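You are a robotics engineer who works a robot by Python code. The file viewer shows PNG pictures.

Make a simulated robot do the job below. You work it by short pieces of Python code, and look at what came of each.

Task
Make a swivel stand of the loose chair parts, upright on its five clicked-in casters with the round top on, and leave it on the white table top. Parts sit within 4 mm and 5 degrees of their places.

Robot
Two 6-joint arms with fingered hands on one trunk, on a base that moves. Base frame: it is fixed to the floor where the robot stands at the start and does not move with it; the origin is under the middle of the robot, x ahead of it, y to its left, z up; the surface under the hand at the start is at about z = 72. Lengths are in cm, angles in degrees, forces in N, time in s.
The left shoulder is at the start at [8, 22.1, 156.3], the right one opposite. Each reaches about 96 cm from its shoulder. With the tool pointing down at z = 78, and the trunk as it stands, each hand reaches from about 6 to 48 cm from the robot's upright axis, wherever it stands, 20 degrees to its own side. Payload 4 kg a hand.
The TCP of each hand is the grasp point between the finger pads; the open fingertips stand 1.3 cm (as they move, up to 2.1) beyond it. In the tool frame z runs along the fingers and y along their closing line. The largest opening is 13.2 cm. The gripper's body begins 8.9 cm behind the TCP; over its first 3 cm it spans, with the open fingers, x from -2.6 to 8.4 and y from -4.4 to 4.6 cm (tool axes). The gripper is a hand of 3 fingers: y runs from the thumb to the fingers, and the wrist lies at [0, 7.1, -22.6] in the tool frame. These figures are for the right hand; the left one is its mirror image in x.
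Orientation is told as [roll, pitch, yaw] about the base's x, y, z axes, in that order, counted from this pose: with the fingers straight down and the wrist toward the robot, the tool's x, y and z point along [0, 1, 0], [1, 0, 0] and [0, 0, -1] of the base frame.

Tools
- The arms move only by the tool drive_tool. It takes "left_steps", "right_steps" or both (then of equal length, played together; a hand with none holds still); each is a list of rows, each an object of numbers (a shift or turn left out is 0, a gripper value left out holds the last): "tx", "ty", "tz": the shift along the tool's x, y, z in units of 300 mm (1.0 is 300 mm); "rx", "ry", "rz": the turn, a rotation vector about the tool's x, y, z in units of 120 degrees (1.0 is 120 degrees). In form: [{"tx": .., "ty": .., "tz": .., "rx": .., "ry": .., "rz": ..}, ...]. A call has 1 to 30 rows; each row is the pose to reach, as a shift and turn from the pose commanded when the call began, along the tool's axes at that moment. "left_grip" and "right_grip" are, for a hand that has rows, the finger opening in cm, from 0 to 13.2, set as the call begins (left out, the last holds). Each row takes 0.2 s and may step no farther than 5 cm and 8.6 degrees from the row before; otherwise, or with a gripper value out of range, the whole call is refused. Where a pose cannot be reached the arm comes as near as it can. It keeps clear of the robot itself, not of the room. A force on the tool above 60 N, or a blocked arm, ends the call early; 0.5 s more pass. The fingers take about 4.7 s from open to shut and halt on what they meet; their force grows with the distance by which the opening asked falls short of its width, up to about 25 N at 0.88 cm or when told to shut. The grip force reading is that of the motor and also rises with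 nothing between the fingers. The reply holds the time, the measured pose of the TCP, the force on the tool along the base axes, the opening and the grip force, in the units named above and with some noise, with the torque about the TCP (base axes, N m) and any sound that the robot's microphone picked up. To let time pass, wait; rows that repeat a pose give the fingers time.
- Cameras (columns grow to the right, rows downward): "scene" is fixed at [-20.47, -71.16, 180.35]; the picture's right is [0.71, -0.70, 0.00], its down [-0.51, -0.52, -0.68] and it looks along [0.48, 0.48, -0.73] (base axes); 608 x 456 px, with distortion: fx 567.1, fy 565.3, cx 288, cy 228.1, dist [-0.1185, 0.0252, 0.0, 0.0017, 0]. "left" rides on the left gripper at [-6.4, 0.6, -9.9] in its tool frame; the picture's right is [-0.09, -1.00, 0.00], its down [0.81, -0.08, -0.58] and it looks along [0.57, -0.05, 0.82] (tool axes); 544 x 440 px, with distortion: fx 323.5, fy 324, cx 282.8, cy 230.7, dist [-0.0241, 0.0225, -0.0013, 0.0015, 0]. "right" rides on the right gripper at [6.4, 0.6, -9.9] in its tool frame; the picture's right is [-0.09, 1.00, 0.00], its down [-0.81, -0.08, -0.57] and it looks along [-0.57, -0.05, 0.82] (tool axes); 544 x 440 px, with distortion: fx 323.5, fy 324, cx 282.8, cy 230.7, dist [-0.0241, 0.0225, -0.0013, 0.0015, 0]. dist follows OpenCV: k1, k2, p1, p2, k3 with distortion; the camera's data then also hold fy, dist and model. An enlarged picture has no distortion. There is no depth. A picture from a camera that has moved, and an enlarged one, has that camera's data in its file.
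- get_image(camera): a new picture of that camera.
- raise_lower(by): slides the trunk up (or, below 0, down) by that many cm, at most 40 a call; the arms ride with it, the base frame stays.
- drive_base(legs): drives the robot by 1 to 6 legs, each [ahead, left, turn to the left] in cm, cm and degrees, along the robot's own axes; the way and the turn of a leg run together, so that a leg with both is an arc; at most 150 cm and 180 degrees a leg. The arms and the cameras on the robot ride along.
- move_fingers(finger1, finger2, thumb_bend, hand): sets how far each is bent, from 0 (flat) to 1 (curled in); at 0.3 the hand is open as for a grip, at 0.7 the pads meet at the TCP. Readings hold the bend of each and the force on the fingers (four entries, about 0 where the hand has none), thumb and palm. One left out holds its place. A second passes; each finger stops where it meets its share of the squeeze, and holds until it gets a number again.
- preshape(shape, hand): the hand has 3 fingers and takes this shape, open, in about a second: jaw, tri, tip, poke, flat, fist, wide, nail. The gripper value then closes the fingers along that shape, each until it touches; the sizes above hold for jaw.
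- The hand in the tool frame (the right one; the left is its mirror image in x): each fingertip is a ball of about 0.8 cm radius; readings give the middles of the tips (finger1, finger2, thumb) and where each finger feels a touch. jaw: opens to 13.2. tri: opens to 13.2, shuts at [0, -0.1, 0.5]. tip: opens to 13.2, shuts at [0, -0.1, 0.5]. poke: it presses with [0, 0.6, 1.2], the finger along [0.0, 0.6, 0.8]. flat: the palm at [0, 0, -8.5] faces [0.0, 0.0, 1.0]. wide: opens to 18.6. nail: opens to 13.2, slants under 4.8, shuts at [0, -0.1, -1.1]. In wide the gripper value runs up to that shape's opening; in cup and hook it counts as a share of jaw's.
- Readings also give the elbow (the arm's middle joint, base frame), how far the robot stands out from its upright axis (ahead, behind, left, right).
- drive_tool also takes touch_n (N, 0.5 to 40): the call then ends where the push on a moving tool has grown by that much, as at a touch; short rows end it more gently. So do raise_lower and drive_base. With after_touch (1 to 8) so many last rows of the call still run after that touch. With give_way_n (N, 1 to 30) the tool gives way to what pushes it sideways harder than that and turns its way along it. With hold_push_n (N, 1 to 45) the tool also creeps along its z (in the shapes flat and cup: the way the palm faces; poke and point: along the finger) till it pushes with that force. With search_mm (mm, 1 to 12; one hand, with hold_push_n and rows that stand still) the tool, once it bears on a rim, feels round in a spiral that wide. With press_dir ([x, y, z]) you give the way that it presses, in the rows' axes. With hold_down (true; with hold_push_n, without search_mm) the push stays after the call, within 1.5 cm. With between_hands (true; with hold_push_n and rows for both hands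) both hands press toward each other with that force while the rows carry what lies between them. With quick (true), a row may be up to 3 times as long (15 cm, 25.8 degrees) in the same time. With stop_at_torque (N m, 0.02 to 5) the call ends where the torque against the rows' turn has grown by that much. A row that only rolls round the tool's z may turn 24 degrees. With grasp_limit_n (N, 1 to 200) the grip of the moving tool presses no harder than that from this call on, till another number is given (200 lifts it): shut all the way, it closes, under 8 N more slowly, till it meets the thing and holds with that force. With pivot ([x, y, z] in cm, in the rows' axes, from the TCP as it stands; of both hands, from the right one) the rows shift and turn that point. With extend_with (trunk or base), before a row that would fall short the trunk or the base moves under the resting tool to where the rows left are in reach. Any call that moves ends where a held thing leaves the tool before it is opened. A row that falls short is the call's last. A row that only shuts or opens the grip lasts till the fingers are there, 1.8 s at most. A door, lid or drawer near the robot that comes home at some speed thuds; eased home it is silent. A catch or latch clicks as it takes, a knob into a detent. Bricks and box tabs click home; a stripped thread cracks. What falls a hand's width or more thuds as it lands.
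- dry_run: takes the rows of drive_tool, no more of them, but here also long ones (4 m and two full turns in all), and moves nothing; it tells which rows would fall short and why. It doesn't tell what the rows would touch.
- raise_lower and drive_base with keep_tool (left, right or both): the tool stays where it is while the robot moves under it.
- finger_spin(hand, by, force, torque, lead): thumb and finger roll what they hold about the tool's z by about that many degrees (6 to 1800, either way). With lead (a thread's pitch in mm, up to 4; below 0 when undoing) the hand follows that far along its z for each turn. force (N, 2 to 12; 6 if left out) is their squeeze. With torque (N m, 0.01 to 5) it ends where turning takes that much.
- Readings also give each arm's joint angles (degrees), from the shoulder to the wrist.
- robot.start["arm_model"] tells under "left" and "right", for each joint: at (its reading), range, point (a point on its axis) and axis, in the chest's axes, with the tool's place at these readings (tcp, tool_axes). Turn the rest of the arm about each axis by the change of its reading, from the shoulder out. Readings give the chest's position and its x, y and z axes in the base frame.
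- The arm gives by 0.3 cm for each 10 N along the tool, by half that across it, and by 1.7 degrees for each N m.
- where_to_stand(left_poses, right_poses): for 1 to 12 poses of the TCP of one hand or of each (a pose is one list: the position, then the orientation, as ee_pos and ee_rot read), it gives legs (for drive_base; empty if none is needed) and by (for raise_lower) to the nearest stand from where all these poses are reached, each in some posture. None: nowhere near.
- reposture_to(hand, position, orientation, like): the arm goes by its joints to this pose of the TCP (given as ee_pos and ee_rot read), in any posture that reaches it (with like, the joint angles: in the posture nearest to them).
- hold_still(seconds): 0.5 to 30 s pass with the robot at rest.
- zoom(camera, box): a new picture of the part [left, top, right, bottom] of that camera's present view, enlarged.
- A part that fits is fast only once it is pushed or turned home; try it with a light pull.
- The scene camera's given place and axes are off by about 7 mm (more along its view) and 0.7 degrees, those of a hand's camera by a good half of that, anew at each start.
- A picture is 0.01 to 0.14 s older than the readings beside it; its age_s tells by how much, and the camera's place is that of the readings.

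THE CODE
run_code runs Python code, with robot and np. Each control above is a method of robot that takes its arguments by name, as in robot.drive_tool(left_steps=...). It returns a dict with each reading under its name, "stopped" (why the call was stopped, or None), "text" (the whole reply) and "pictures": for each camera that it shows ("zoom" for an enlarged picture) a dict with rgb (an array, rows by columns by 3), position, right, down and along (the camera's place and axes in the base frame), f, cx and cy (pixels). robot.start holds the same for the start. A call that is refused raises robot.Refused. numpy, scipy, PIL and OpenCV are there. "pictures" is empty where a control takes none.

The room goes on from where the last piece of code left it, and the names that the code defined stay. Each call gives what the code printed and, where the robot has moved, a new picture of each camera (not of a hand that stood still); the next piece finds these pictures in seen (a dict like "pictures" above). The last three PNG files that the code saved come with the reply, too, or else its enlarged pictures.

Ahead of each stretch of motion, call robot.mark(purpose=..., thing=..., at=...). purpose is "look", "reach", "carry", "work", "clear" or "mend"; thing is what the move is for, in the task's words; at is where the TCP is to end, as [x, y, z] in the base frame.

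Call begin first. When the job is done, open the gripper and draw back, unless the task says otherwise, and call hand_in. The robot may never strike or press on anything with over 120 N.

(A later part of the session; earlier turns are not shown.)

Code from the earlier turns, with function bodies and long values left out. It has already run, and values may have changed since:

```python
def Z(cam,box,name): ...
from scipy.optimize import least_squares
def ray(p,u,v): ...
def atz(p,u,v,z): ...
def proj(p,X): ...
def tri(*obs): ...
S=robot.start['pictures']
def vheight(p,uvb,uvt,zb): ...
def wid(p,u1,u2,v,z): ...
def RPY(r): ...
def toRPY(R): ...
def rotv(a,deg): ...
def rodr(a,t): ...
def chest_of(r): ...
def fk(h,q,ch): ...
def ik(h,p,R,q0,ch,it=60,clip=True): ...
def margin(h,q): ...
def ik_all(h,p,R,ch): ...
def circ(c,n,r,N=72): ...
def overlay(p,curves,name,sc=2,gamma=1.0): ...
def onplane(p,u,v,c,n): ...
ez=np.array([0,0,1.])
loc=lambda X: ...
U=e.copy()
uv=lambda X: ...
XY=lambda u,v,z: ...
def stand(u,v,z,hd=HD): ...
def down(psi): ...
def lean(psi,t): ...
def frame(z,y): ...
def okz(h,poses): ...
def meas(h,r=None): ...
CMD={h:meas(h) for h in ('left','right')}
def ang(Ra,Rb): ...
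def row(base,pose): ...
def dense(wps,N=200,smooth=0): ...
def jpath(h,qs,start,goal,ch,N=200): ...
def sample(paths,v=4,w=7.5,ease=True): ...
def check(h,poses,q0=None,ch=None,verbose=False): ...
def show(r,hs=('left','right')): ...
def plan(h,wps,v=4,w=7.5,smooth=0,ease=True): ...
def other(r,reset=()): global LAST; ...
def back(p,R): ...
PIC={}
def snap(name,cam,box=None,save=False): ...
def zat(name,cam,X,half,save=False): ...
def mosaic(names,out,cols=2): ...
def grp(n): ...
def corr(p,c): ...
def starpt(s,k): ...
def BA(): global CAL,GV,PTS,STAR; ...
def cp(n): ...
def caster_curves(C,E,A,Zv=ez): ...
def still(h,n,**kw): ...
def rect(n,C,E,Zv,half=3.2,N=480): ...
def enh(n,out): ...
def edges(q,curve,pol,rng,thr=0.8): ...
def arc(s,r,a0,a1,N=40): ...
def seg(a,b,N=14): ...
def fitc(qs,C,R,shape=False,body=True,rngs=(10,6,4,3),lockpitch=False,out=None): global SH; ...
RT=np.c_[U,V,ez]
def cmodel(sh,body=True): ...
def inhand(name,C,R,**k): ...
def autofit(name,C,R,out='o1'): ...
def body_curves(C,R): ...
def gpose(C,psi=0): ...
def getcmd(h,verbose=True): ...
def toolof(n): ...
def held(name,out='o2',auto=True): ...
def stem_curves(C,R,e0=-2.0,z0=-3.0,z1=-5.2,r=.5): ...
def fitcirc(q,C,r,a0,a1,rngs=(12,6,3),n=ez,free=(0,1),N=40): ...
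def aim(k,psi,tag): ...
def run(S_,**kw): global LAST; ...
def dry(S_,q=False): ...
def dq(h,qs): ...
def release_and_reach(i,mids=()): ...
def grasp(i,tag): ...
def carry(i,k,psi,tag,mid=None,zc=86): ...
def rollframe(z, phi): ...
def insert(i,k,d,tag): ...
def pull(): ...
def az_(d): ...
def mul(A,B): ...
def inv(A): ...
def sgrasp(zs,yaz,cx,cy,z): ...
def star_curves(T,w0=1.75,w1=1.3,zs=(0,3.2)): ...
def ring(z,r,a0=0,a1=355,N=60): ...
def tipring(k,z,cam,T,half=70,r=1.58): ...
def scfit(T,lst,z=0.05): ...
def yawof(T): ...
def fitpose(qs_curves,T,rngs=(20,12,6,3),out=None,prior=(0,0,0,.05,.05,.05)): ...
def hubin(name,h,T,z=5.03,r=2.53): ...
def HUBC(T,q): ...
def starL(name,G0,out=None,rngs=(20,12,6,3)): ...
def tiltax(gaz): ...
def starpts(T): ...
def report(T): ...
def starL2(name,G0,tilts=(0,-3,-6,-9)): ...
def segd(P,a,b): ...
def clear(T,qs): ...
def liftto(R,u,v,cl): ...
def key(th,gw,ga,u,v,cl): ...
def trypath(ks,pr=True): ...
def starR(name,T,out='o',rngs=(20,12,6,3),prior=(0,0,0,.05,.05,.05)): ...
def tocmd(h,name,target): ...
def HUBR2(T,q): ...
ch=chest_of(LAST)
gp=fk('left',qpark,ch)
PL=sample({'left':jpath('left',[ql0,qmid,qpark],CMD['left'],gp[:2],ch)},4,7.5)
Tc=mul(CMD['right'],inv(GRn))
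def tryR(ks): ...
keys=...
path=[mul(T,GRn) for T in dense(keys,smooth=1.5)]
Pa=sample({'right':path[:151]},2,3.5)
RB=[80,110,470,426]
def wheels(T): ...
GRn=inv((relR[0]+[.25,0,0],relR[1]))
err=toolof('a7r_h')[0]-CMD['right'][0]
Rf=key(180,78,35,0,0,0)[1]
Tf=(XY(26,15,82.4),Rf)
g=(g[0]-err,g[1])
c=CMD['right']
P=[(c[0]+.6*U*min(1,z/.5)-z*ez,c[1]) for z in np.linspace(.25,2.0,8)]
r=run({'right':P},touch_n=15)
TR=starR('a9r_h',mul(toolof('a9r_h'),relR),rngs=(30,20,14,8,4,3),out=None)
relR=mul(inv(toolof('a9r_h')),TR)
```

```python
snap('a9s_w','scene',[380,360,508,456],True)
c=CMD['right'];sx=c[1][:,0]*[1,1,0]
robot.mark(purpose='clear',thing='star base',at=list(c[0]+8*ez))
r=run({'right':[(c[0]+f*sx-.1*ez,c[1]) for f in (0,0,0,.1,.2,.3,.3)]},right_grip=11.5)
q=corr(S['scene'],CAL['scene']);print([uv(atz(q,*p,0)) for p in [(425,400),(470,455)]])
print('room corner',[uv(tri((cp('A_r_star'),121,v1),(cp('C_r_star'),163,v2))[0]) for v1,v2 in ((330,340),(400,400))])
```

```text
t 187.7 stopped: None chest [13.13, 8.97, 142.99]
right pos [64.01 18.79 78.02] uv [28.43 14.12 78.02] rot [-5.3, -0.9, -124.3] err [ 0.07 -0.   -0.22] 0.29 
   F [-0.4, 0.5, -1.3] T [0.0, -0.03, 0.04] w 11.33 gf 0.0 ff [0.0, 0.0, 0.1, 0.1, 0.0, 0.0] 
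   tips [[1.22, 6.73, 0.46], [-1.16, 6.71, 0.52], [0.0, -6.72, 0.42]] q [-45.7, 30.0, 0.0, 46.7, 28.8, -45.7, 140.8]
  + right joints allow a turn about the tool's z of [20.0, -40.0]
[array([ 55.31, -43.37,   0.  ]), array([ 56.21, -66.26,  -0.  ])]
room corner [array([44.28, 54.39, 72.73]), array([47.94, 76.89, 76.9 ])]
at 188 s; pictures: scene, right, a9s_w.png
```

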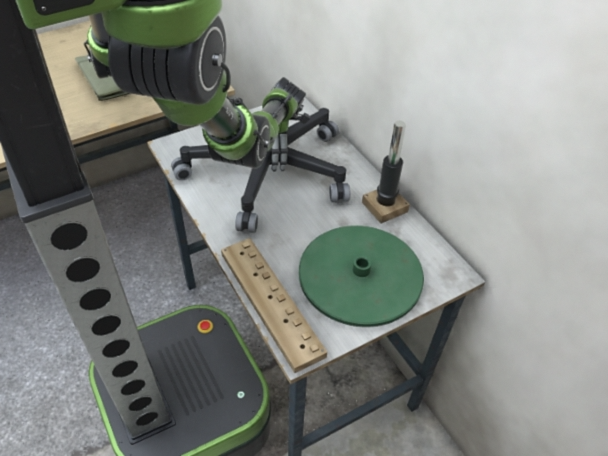

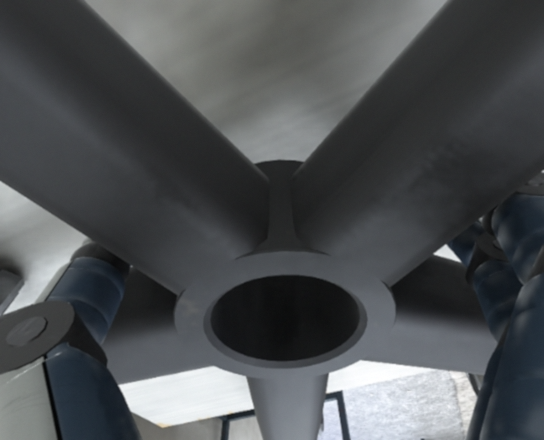

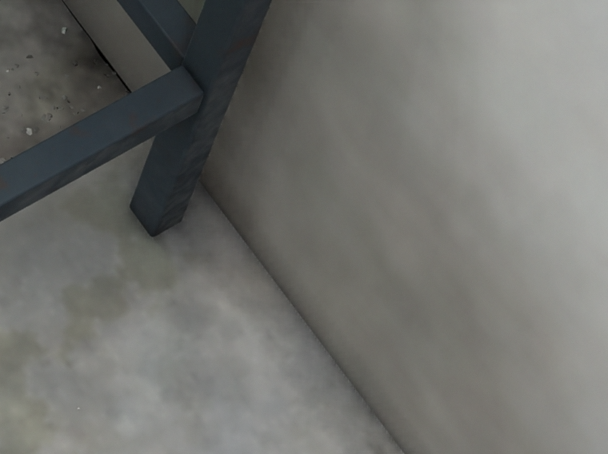

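```python
print([uv(atz(cp('a9s_w'),*p,0)) for p in [(203,180),(405,452),(62,0)]])
c=CMD['right'];g=(XY(28.6,13,90),down(250))
P=plan('right',[(c[0]+6*ez,c[1]),g],v=2.5,smooth=1);check('right',P['right']);r=run(P)
Tu=(TR[0].copy(),rotv(ez,np.degrees(np.arctan2(TR[1][1,0],TR[1][0,0])))@np.diag([1.,-1,-1]));Tu[0][2]=81.05
snap('b1r_h','right',[120,0,470,284]);TU=starR('b1r_h',Tu,rngs=(30,20,12,6,3),prior=(0,0,0,10,10,0));print(uv(TU[0]),wheels(TU))
zat('b1l_h','left',TU[0],50);overlay(cp('b1l_h'),[circ(TU[0],ez,2.8),circ(TU[0],ez,3.66)],'o1',sc=1,gamma=.6)
COL=PTS['rod'].copy();print(uv(COL))
for psi in (208,214,220):
    for z in (95.5,103,107):print(psi,z,ik_all('right',np.r_[COL[:2],z],down(psi),ch)[0].round(0))
```

```text
[array([ 54.93, -42.81,   0.  ]), array([ 54.71, -66.09,   0.  ]), array([ 54.58, -25.03,   0.  ])]
right rows 7 margin 19 err 0.00 maxstep 6 end q [-46.  23.   0.  77.  17. -64. 153.]
t 190.1 stopped: None chest [13.13, 8.96, 142.99]
right pos [63.92 17.61 89.72] uv [28.67 12.96 89.72] rot [-0.1, -0.5, -125.8] err [ 0.05 -0.06 -0.28] 0.52 
   F [-0.4, 0.6, -0.4] T [-0.06, 0.03, 0.03] w 11.33 gf 0.1 ff [0.0, 0.1, 0.1, 0.0, 0.0, 0.0] 
   tips [[1.22, 6.73, 0.46], [-1.16, 6.71, 0.52], [0.0, -6.72, 0.42]] q [-46.6, 23.4, 0.0, 77.2, 17.0, -64.4, 153.6]
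  + right joints allow a turn about the tool's z of [10.0, -120.0]
fit med 0.67 n 202
b1r_h star origin in tool [-2.73 -1.38  8.46] tilt(tool xyz) [ 0.32  0.34 -0.77]
[26.53 15.2  81.43] [[38.4, -3.9, 0.4], [12.0, -2.0, 0.4], [5.7, 23.7, 0.4], [28.1, 37.6, 0.4], [48.4, 20.6, 0.4]]
[ 47.04 -14.08  99.96]
208 95.5 [-16.  25.   0.  83.   9. -70. 167.]
208 103 [-16.  29.   0.  91.   8. -80. 169.]
208 107 [-16.  32.   0.  94.   8. -86. 170.]
214 95.5 [-15.  26.   0.  83.  13. -71. 161.]
214 103 [-15.  29.   0.  90.  12. -81. 163.]
214 107 [-15.  32.   0.  93.  12. -87. 164.]
220 95.5 [-15.  26.   0.  82.  17. -72. 154.]
220 103 [-15.  30.   0.  90.  17. -82. 157.]
220 107 [-15.  32.   0.  92.  16. -88. 159.]
at 190 s; pictures: scene, right, o0.png, o1.png
```

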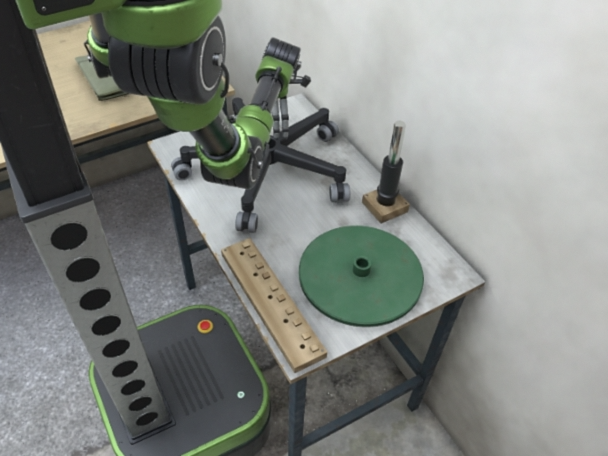

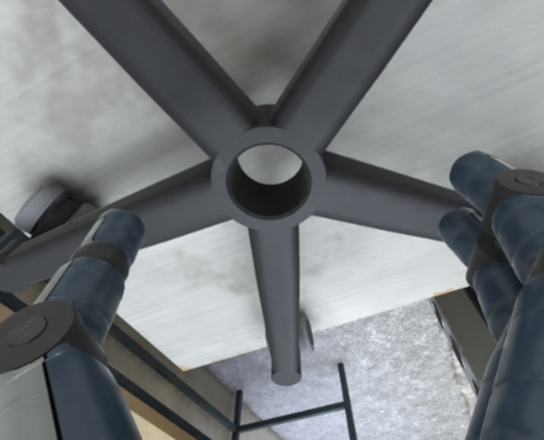

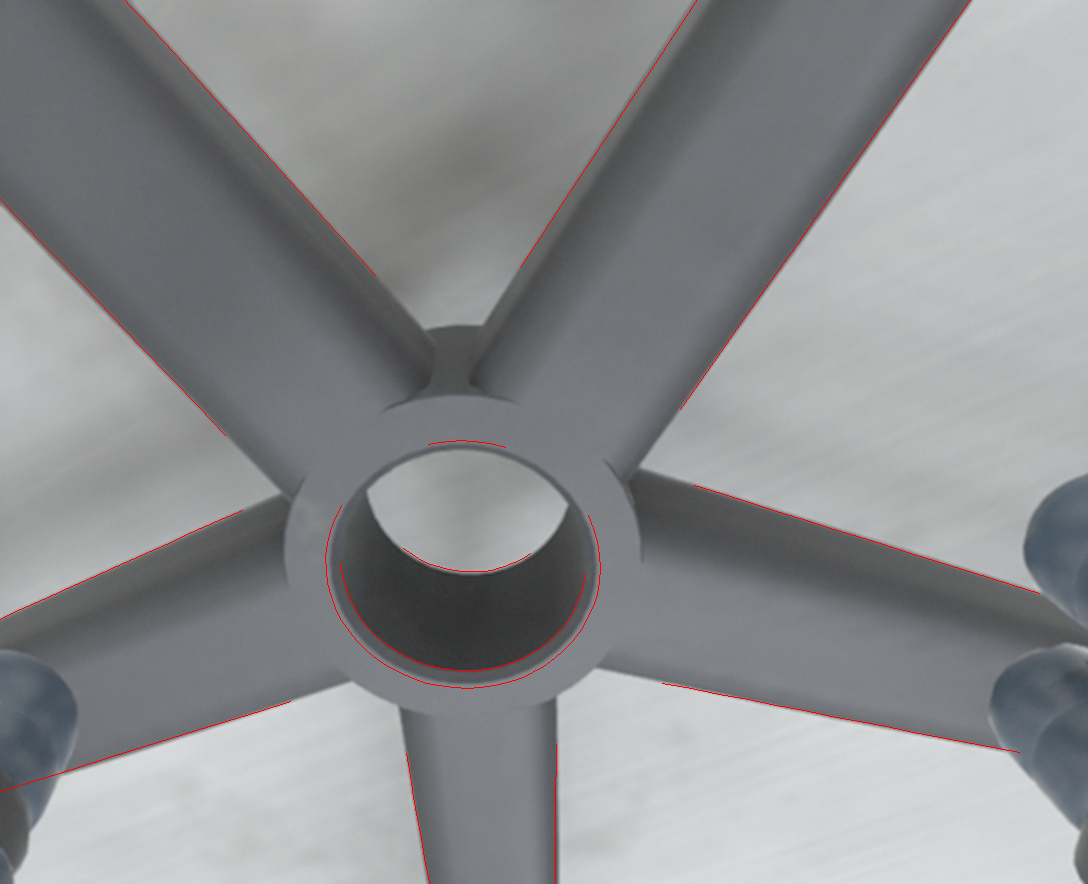

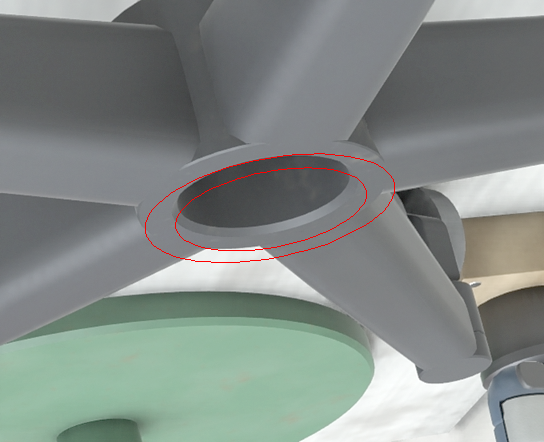

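```python
Rg=down(211);g=(np.r_[COL[:2],95.3],Rg)
P=plan('right',[(g[0]-10*Rg[:,0]+1*ez,down(222)),(g[0]-4*Rg[:,0]+.5*ez,down(215)),g],v=3.5,smooth=2);check('right',P['right']);assert dry(P)
hp=np.array([[8.6,2,-11],[8.6,-1,-11],[1.2,-7,-3],[1.5,-5.8,-12]]);print(max(uv(x)[0] for p,R in P['right'] for x in p+hp@R.T))
P['right']=[P['right'][0]]*0+P['right'];print(len(P['right']))
robot.mark(purpose='reach',thing='column',at=list(g[0]))
r=run(P,right_grip=5.8)
snap('b2r','right',None);zat('b2s_c','scene',COL-12*ez,70,True);zat('b2s_h','scene',TU[0],51);zat('b2l_h','left',TU[0],46);zat('b2l_c','left',COL-10*ez,95,True)
```

```text
right rows 12 margin 8 err 0.00 maxstep 3 end q [-15.  26.   0.  82.  11. -69. 164.]
every row is in reach
53.661250739364945
12
t 193.0 stopped: None chest [13.17, 8.8, 142.85]
right pos [ 74.33 -13.46  95.22] uv [ 47.19 -14.07  95.22] rot [-0.2, -0.1, -164.8] err [ 0.15 -0.03 -0.08] 0.24 
   F [-0.3, 0.2, 1.1] T [0.02, 0.0, -0.02] w 5.76 gf 0.2 ff [0.0, 0.0, 0.0, 0.0, 0.1, 0.0] 
   tips [[1.19, 3.64, 0.47], [-1.2, 3.71, 0.53], [0.0, -3.83, 0.35]] q [-15.5, 25.2, 0.0, 83.4, 11.1, -70.0, 163.8]
  + right joints allow a turn about the tool's z of [0.0, -100.0]
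at 193 s; pictures: scene, right, b2s_c.png, b2l_c.png
```

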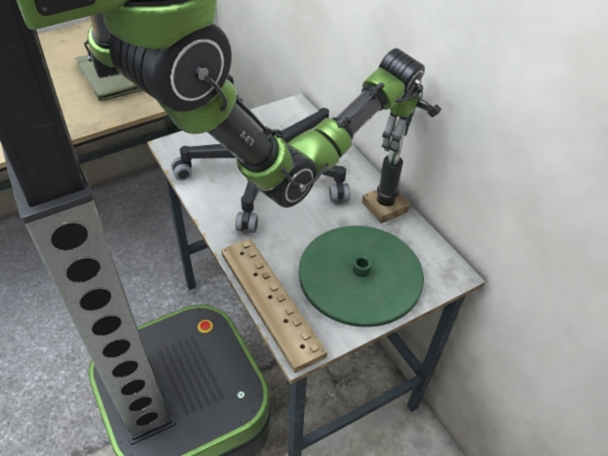

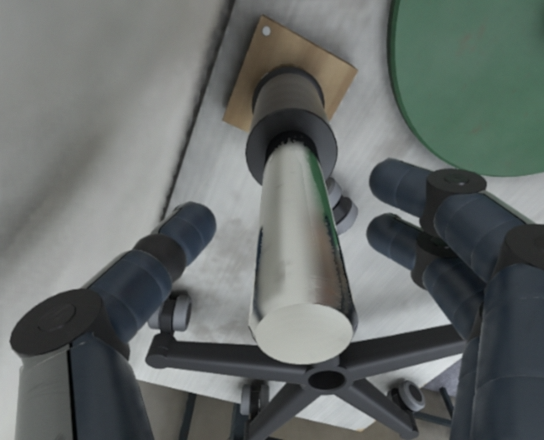

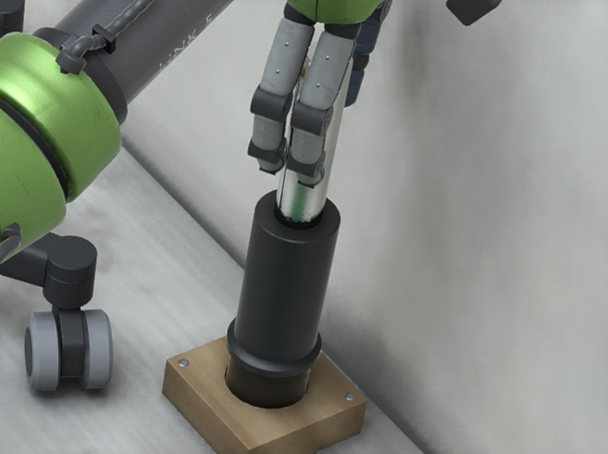

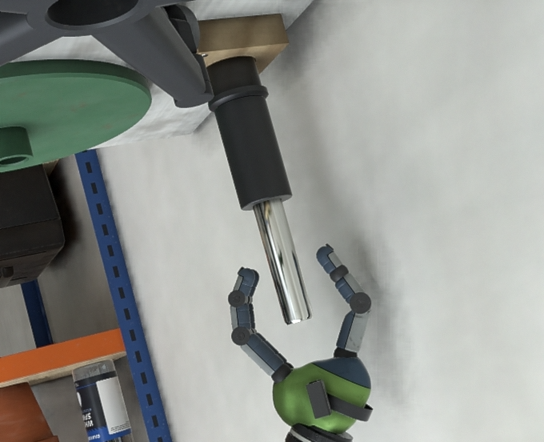

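```python
snap('b2r_b','right',[215,5,365,190]);snap('b2r_t','right',[235,285,375,400]);mosaic(['b2r_b','b2r_t','b2s_h','b2l_h'],'m1')
for k in ('k2','kc'):print(k,proj(cp('b2r_b'),PTS[k]))
print(proj(cp('b2r_t'),PTS['rod']),PIC['b2r_b']['rgb'].shape)
```

```text
k2 [[211.71  62.68]]
kc [[434.76 156.19]]
[[219.73 188.56]] (442, 544, 3)
at 193 s; pictures: m1.png
```

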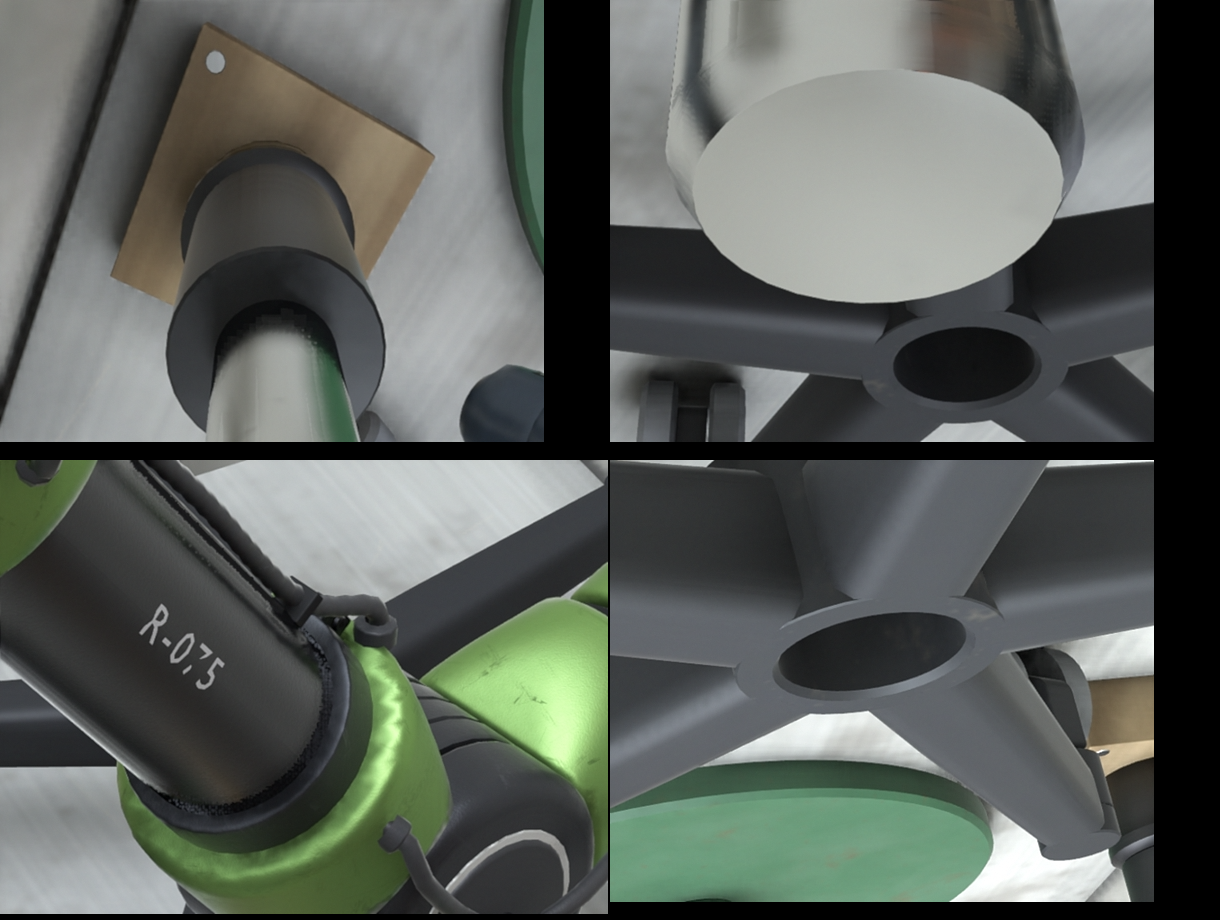

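```python
Tt=toolof('b2r_b');tl=lambda X:Tt[1].T@(X-Tt[0])
A=atz(cp('b2r_t'),267,183,99.96);A=fitcirc(cp('b2r_t'),A,1.2,0,355,rngs=(15,8,4));B=fitcirc(cp('b2r_b'),np.r_[A[:2],88.5],2.48,190,410);C=fitcirc(cp('b2r_b'),np.r_[A[:2],78.6],2.9,220,380)
print(tl(A),tl(B),tl(C))
HUB,e_=tri((cp('b2r_t'),355,367),(cp('b2l_h'),261,195),(cp('b1r_h'),231.5,282));print(uv(HUB),e_,uv(atz(cp('b1r_h'),231.5,282,81.05)),uv(atz(cp('b2r_t'),355,367,81.05)),uv(atz(cp('b2l_h'),261,195,81.05)))
mid=tl(A)+(tl(B)-tl(A))*(.45-tl(A)[2])/(tl(B)[2]-tl(A)[2]);d=np.r_[mid[:2]-[-.05,.25],0];print(d);assert np.abs(d).max()<.6
c=CMD['right'];g=(c[0]+c[1]@d,c[1]);r=run({'right':[g]*10},right_grip=0,grasp_limit_n=21)
snap('b3r_b','right',[215,5,365,190]);snap('b3r_t','right',[235,285,375,400]);Tt=toolof('b3r_b')
A=fitcirc(cp('b3r_t'),A,1.2,0,355,rngs=(40,15,8,4));B=fitcirc(cp('b3r_b'),B,2.48,190,410);C=fitcirc(cp('b3r_b'),C,2.9,220,380);print(tl(A),tl(B),tl(C))
```

```text
circle [ 46.7  -14.19  99.96] shift [-0.09  0.09  0.  ] med 1.70 n 29
circle [ 46.84 -14.33  88.5 ] shift [ 0.14 -0.15  0.  ] med 0.29 n 40
circle [ 46.84 -14.33  78.6 ] shift [ 0.14 -0.14  0.  ] med 0.48 n 40
[-0.42  0.26 -4.75] [-0.19  0.21  6.71] [-0.18  0.19 16.61]
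[26.39 15.24 80.91] [0.08, 0.04, 0.1] [26.57 15.2  81.05] [26.42 15.11 81.05] [26.24 15.57 81.05]
[-0.27 -0.01  0.  ]
t 195.3 stopped: None chest [13.18, 8.83, 142.85]
right pos [ 74.22 -13.36  95.26] uv [ 47.06 -14.    95.26] rot [-0.1, -0.1, -164.8] err [ 0.09 -0.19 -0.04] 0.17 
   F [0.9, 0.6, -0.1] T [-0.01, 0.04, -0.03] w 1.96 gf 14.8 ff [8.2, 6.5, 0.1, 0.1, 15.2, 0.0] 
   tips [[1.13, 1.88, 0.52], [-1.28, 1.69, 0.51], [-0.03, -1.88, 0.39]] q [-15.8, 25.2, 0.0, 83.4, 10.8, -69.9, 164.0]
  + left_mean force [-0.04, -0.08, 0.03]
  + right_mean force [0.08, 0.27, 0.08]
  + right_touch [[0.9, 1.34, 0.5], [-0.9, 1.37, 0.5], [-0.03, -1.14, 0.4]]
  + right joints allow a turn about the tool's z of [0.0, -100.0]
circle [ 46.88 -14.09  99.96] shift [0.17 0.1  0.  ] med 1.83 n 34
circle [ 46.94 -14.21  88.5 ] shift [0.11 0.12 0.  ] med 0.24 n 40
circle [ 46.95 -14.18  78.6 ] shift [0.11 0.14 0.  ] med 0.51 n 40
[-0.07  0.28 -4.85] [0.08 0.26 6.61] [ 0.06  0.23 16.51]
at 195 s; pictures: scene, right, 428_zoom.png, 429_zoom.png
```

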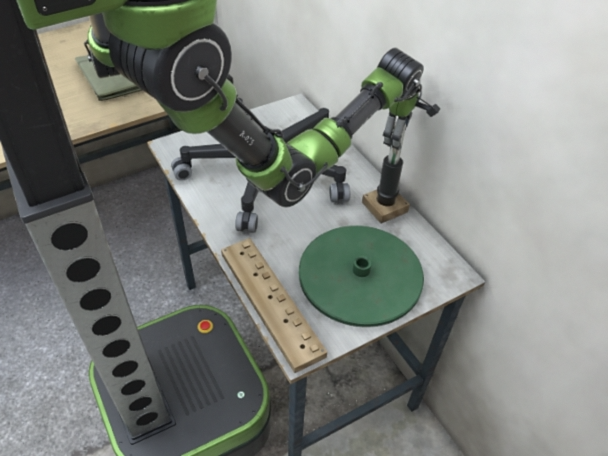

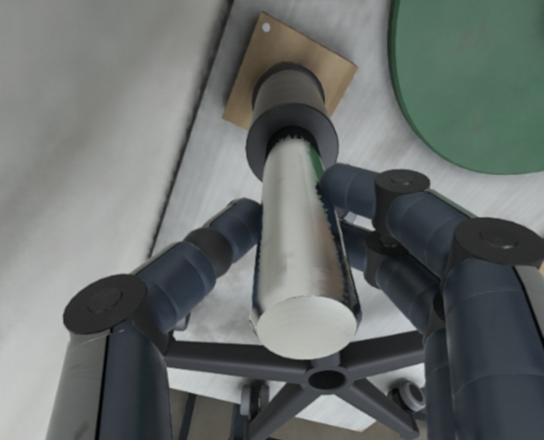

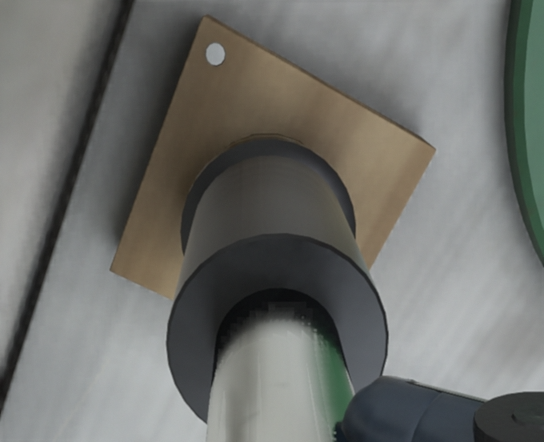

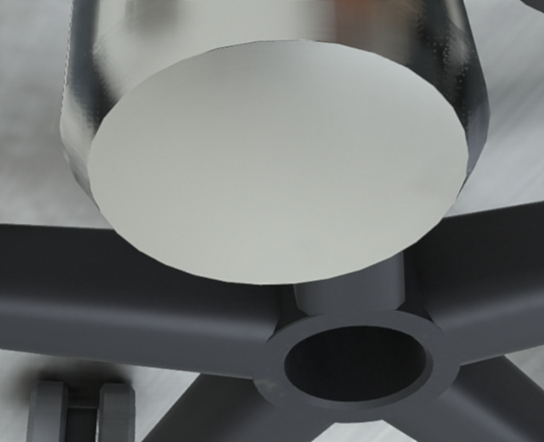

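```python
Rh=down(256);hov=(np.r_[HUB[:2],106.2]-Rh@[0,.25,0],Rh)
robot.mark(purpose='carry',thing='column',at=list(hov[0]-7.5*ez))
c=CMD['right'];r=run({'right':[(c[0]+z*ez,c[1]) for z in (.2,.6,1.3,2.2,3.2,4.2,5)]})
snap('b4r_b','right',[215,5,365,190]);snap('b4r_t','right',[235,285,375,400]);zat('b4l_c','left',COL-10*ez,95,True);zat('b4s_c','scene',COL-14*ez,70,True);
```

```text
t 197.2 stopped: None chest [13.28, 8.88, 142.9]
right pos [ 74.17 -13.17 100.19] uv [ 46.96 -13.84 100.19] rot [-0.2, -0.1, -164.8] err [ 0.04  0.   -0.11] 0.24 
   F [-1.0, 0.4, -7.8] T [0.03, -0.01, -0.01] w 1.88 gf 21.0 ff [10.8, 8.6, 0.0, 0.1, 18.5, 0.0] 
   tips [[1.13, 1.88, 0.52], [-1.28, 1.69, 0.51], [-0.02, -1.7, 0.38]] q [-16.0, 27.0, 0.0, 89.2, 10.3, -77.4, 165.7]
  + right_touch [[0.91, 1.48, 0.45], [-0.82, 1.3, 0.53], [0.01, -1.13, 0.41]]
  + right joints allow a turn about the tool's z of [0.0, -90.0]
at 197 s; pictures: scene, right, b4l_c.png, b4s_c.png
```

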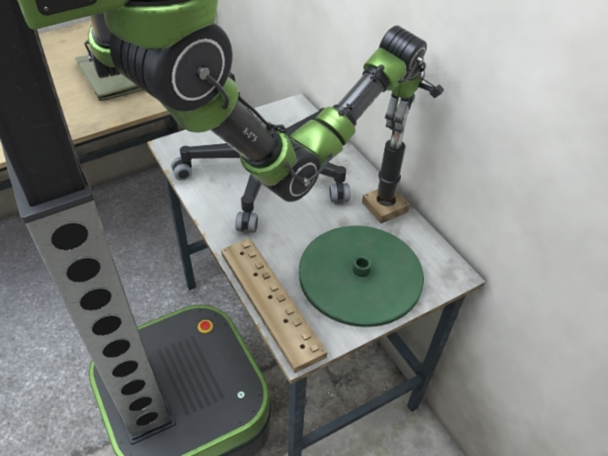

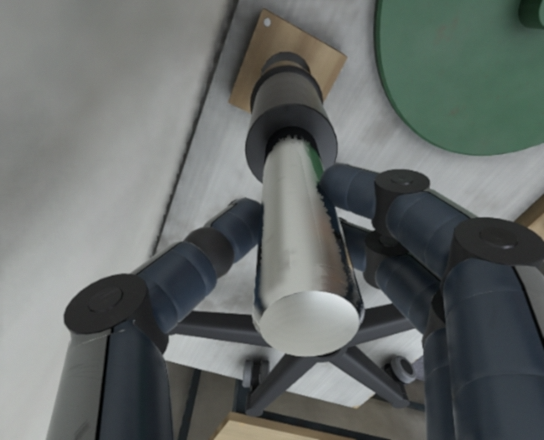

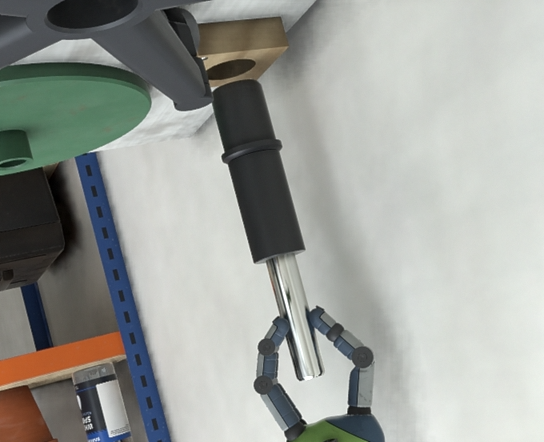

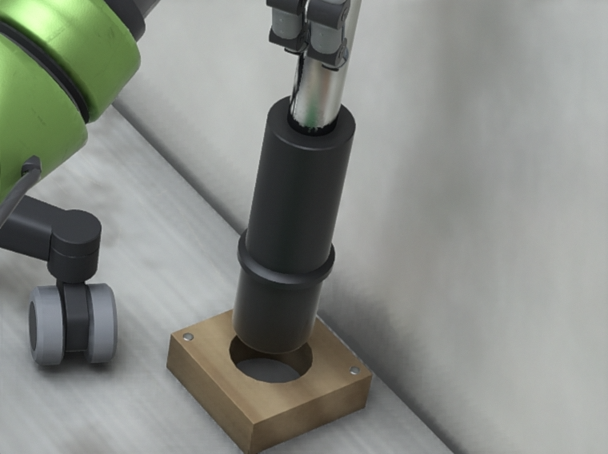

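```python
c=CMD['right'];P=plan('right',[(np.r_[c[0][:2],106.8],c[1]),(hov[0]+.6*ez,hov[1]),hov],v=2.6,w=5,smooth=2.5)
check('right',P['right']+[(hov[0]-9*ez,hov[1])]);assert dry({'right':P['right']+[(hov[0]-9*ez,hov[1])]})
r=run({'right':P['right']+[hov]})
snap('b5r_b','right',[215,20,365,160]);zat('b5l_c','left',HUB+5*ez,75);zat('b5s_c','scene',HUB+6*ez,55);snap('b5l','left')
mosaic(['b5r_b','b5l_c','b5s_c','b5l'],'m1')
```

```text
right rows 19 margin 5 err 0.01 maxstep 12 end q [-49.  26.   0.  85.  18. -75. 154.]
every row is in reach
t 201.8 stopped: None chest [13.15, 9.04, 143.0]
right pos [ 62.69  20.91 106.08] uv [ 26.58  15.8  106.08] rot [0.0, -0.4, -120.0] err [ 0.21  0.27 -0.12] 0.41 
   F [-0.3, 0.3, -8.1] T [0.01, 0.04, 0.01] w 1.92 gf 21.2 ff [10.7, 8.8, 0.0, 0.1, 18.7, 0.1] 
   tips [[1.13, 1.88, 0.52], [-1.28, 1.69, 0.51], [-0.02, -1.7, 0.38]] q [-49.7, 31.6, 0.0, 92.2, 16.7, -87.3, 158.0]
  + right_touch [[0.9, 1.43, 0.49], [-0.77, 1.29, 0.56], [-0.06, -1.08, 0.46]]
  + right joints allow a turn about the tool's z of [10.0, -70.0]
at 202 s; pictures: scene, right, m1.png
```

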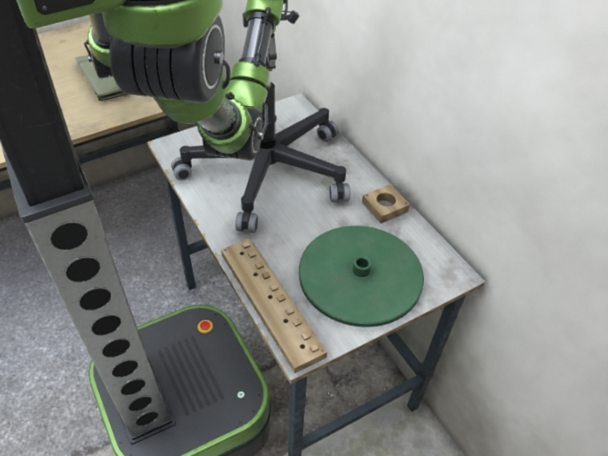

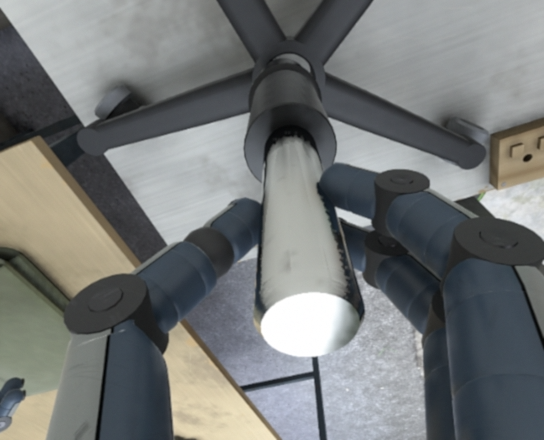

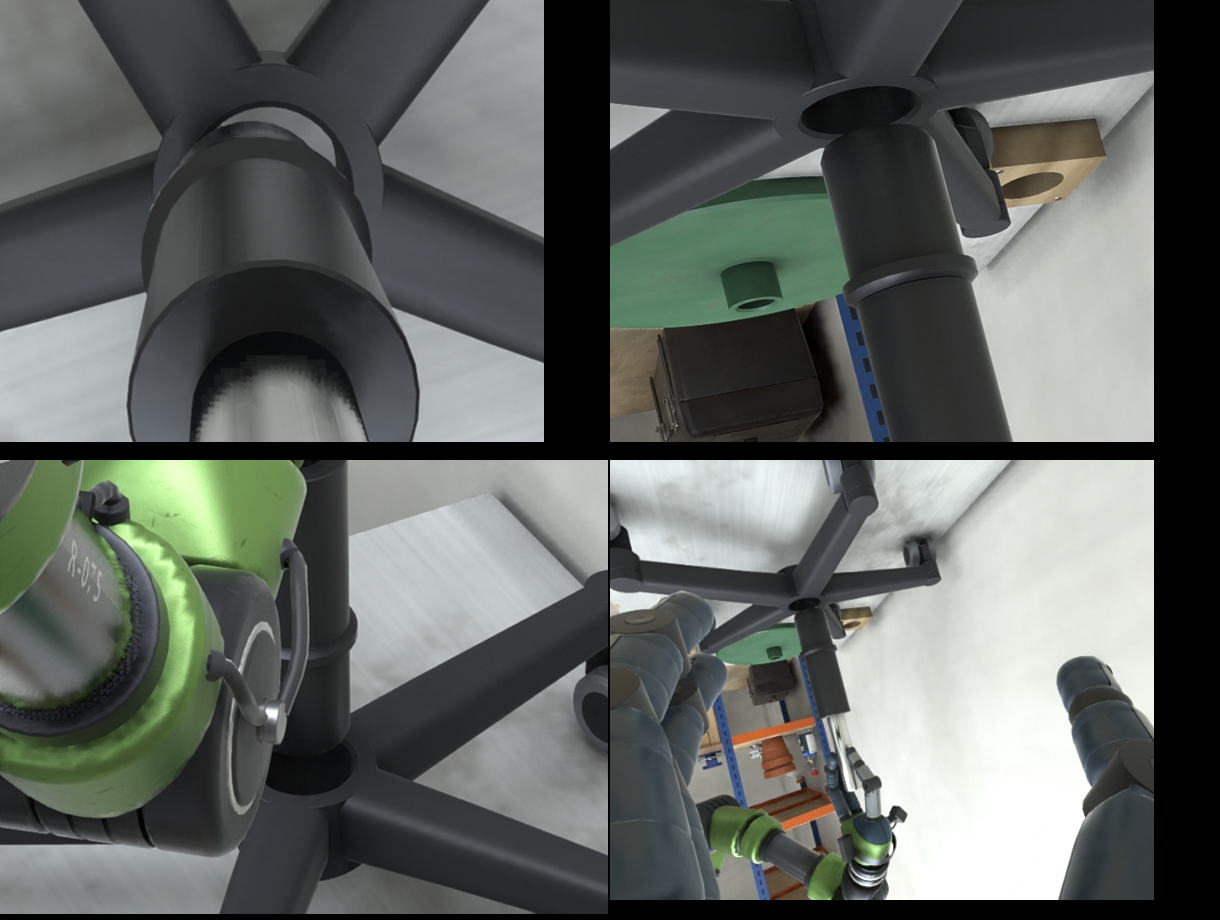

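```python
def cylside(q,c,r,z0,z1,sides=(-1,1),rngs=(20,8,4),out=None):
    dv=(c-q['position'])*[1,1,0];n=np.cross(dv/np.linalg.norm(dv),ez);x=np.array([0,0,r]);zs=np.linspace(z0,z1,20)
    cur=lambda x:[np.r_[c[:2],0]+np.outer(zs,ez)+np.outer(x[0]+x[1]*(zs-z0)+s*x[2],n) for s in sides]
    for rng_ in rngs:
        E=[edges(q,k,0,rng_) for k in cur(x)]
        o=least_squares(lambda x:np.concatenate([(((proj(q,k)-e_[0])*e_[1]).sum(1))[e_[2]] for k,e_ in zip(cur(x),E)]+[[(x[2]-r)*5]]),x,loss='soft_l1');x=o.x
    if out:overlay(q,cur(x)+[circ(c,ez,2.77)],out,gamma=.6)
    print('side n',RT.T@n,'offset %.2f tilt %.2f r %.2f med %.2f'%(x[0],np.degrees(x[1]),x[2],np.median(np.abs(o.fun))));return n,x
H0=np.r_[HUB[:2],81.0]
hl=atz(cp('b2l_h'),261,195,81.0);nl,xl=cylside(cp('b5l_c'),hl,2.5,83.8,88,out='o1');cylside(cp('b5l_c'),hl,2.5,90.5,95)
q=cp('b5r_b');hr=fitcirc(q,H0-.25*ez,2.55,290,400,rngs=(15,8,4));hr2=fitcirc(q,H0,3.66,230,460,rngs=(15,8,4))
Tt=toolof('b5r_b');W=lambda t:Tt[0]+Tt[1]@t
Bt=fitcirc(q,W([0.05,.15,6.7]),2.48,235,455,rngs=(25,12,6,3));Ct=fitcirc(q,W([0,0,16.6]),2.9,260,430,rngs=(20,10,6,3));print(tl(Bt),tl(Ct))
foot=Ct+(Ct-Bt)*.66;print('foot-hub',RT.T@(foot-hr),RT.T@(foot-hr2))
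overlay(q,[circ(hr,ez,2.55),circ(hr2,ez,3.66),circ(Bt,ez,2.48),circ(Ct,ez,2.9),circ(foot,ez,2.48)],'o2',gamma=.6)
```

```text
side n [-0.96 -0.29  0.  ] offset -0.46 tilt 0.39 r 2.50 med 0.24
side n [-0.96 -0.29  0.  ] offset 0.00 tilt 0.27 r 2.84 med 0.03
circle [26.54 15.05 80.75] shift [ 0.15 -0.19  0.  ] med 0.26 n 40
circle [26.6  15.01 81.  ] shift [ 0.21 -0.23  0.  ] med 0.81 n 25
circle [26.67 15.35 99.38] shift [ 0.02 -0.03  0.  ] med 0.38 n 36
circle [27.   15.49 89.48] shift [0.38 0.01 0.  ] med 1.31 n 29
[0.08 0.17 6.7 ] [ 0.37 -0.1  16.6 ]
foot-hub [0.68 0.53 2.19] [0.62 0.57 1.94]
at 202 s; pictures: o1.png, o2.png
```

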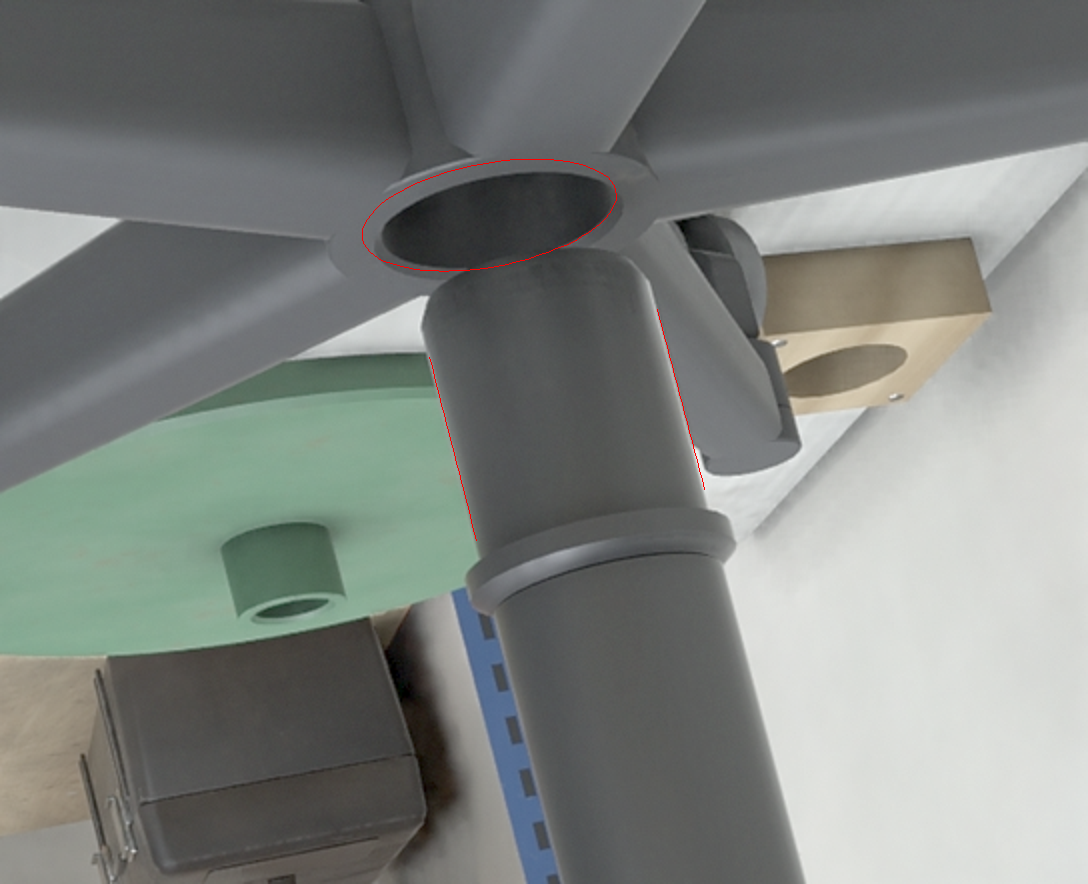

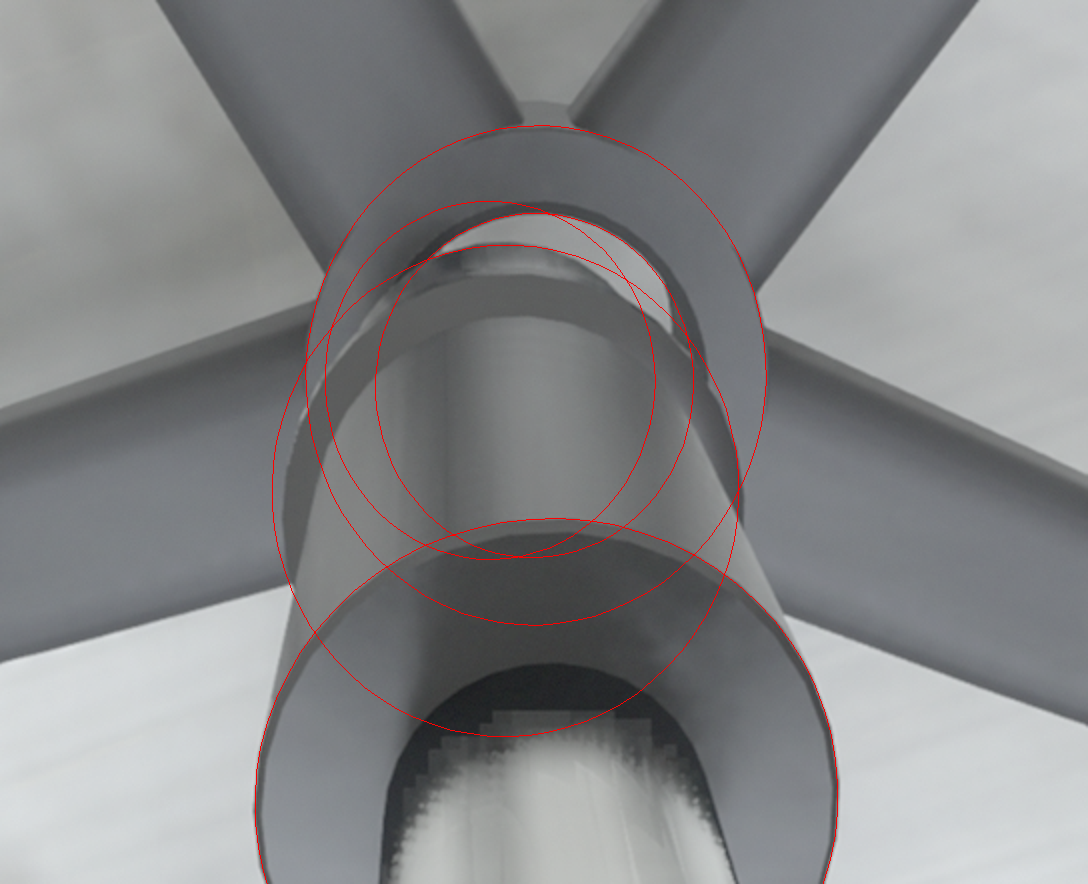

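```python
c=CMD['right'];dxy=RT@[-.13,-.52,0]
robot.mark(purpose='work',thing='column',at=list(c[0]+dxy-8*ez))
zs=np.r_[.3,.7,1.2,1.7,2.2,2.7,np.linspace(3.3,8.2,10)]
r=run({'right':[(c[0]+dxy*min(1,z/.7)-z*ez,c[1]) for z in zs]},touch_n=7)
snap('b6r_b','right',[215,20,365,160]);zat('b6l_c','left',HUB+2*ez,75);zat('b6s_c','scene',HUB+3*ez,55)
mosaic(['b6r_b','b6l_c','b6s_c'],'m1')
```

```text
t 206.1 stopped: stopped in row 16 (right hand): the force on the tool changed by as much as was asked; the commanded pose now lies on the row's line, as far along as the tool got chest [13.15, 9.04, 142.99]
right pos [62.51 20.24 98.52] uv [26.59 15.1  98.52] rot [0.0, -0.3, -120.0] err [0.18 0.11 0.19] 0.19 
   F [1.4, 0.9, -4.5] T [0.02, -0.01, -0.01] w 1.82 gf 20.8 ff [10.8, 9.2, 0.0, 0.0, 20.0, 0.0] 
   tips [[1.13, 1.88, 0.52], [-1.16, 1.64, 0.46], [-0.04, -1.85, 0.38]] q [-49.4, 26.3, 0.0, 87.2, 17.3, -77.4, 154.6]
  + right_touch [[0.87, 1.48, 0.52], [-0.75, 1.21, 0.52], [-0.02, -1.22, 0.45]]
  + right joints allow a turn about the tool's z of [10.0, -80.0]
  + stopped in row 16 (right hand) the force on the tool changed by as much as was asked; the commanded pose now lies on the row's line, as far along as the tool got
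at 206 s; pictures: scene, right, m1.png
```

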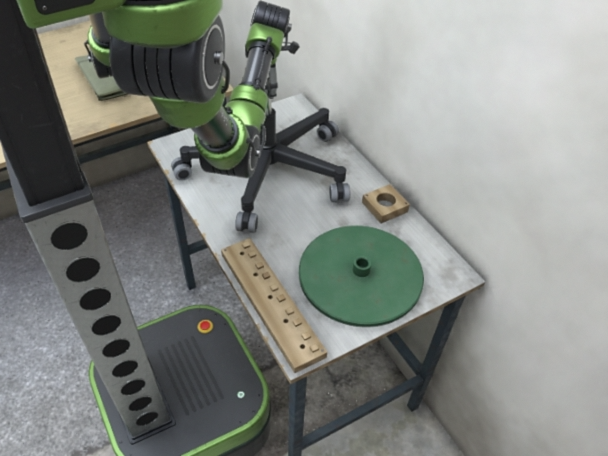

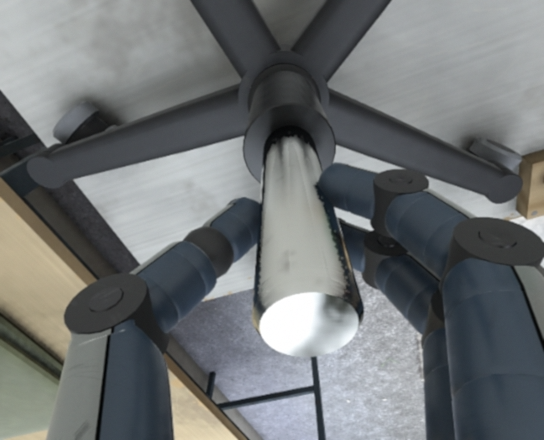

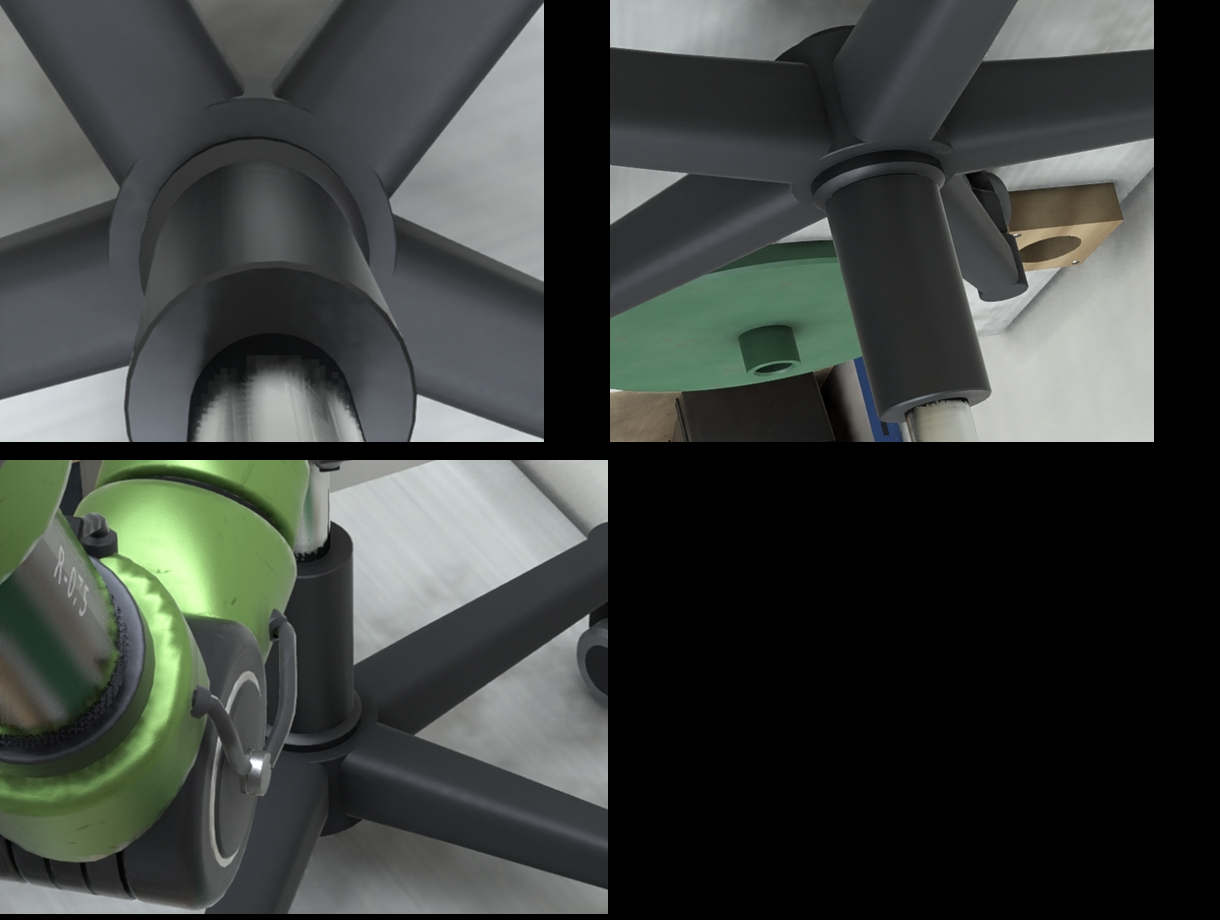

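```python
c=CMD['right'];r=run({'right':[(c[0]-z*ez,c[1]) for z in np.linspace(.2,1.3,6)]},touch_n=20,grasp_limit_n=25)
zat('b7l_c','left',HUB+1*ez,46,True);snap('b7r_b','right',[215,20,365,160],True);
```

```text
t 208.2 stopped: stopped in row 6 (right hand): the force on the tool changed by as much as was asked; the commanded pose now lies on the row's line, as far along as the tool got chest [13.1, 9.02, 142.97]
right pos [62.55 20.35 98.23] uv [26.6  15.22 98.23] rot [0.2, 0.3, -120.0] err [ 0.03 -0.05  0.13] 0.12 
   F [-0.2, 1.3, -2.7] T [0.02, -0.01, -0.03] w 1.97 gf 25.0 ff [13.8, 12.0, 0.0, 0.1, 25.6, 0.0] 
   tips [[1.27, 1.77, 0.55], [-1.16, 1.58, 0.37], [-0.04, -1.85, 0.38]] q [-49.4, 26.2, 0.0, 87.1, 17.4, -76.7, 154.4]
  + right_touch [[0.85, 1.31, 0.53], [-0.81, 1.19, 0.4], [0.09, -1.26, 0.36]]
  + right joints allow a turn about the tool's z of [10.0, -80.0]
  + stopped in row 6 (right hand) the force on the tool changed by as much as was asked; the commanded pose now lies on the row's line, as far along as the tool got
at 208 s; pictures: scene, b7l_c.png, b7r_b.png
```

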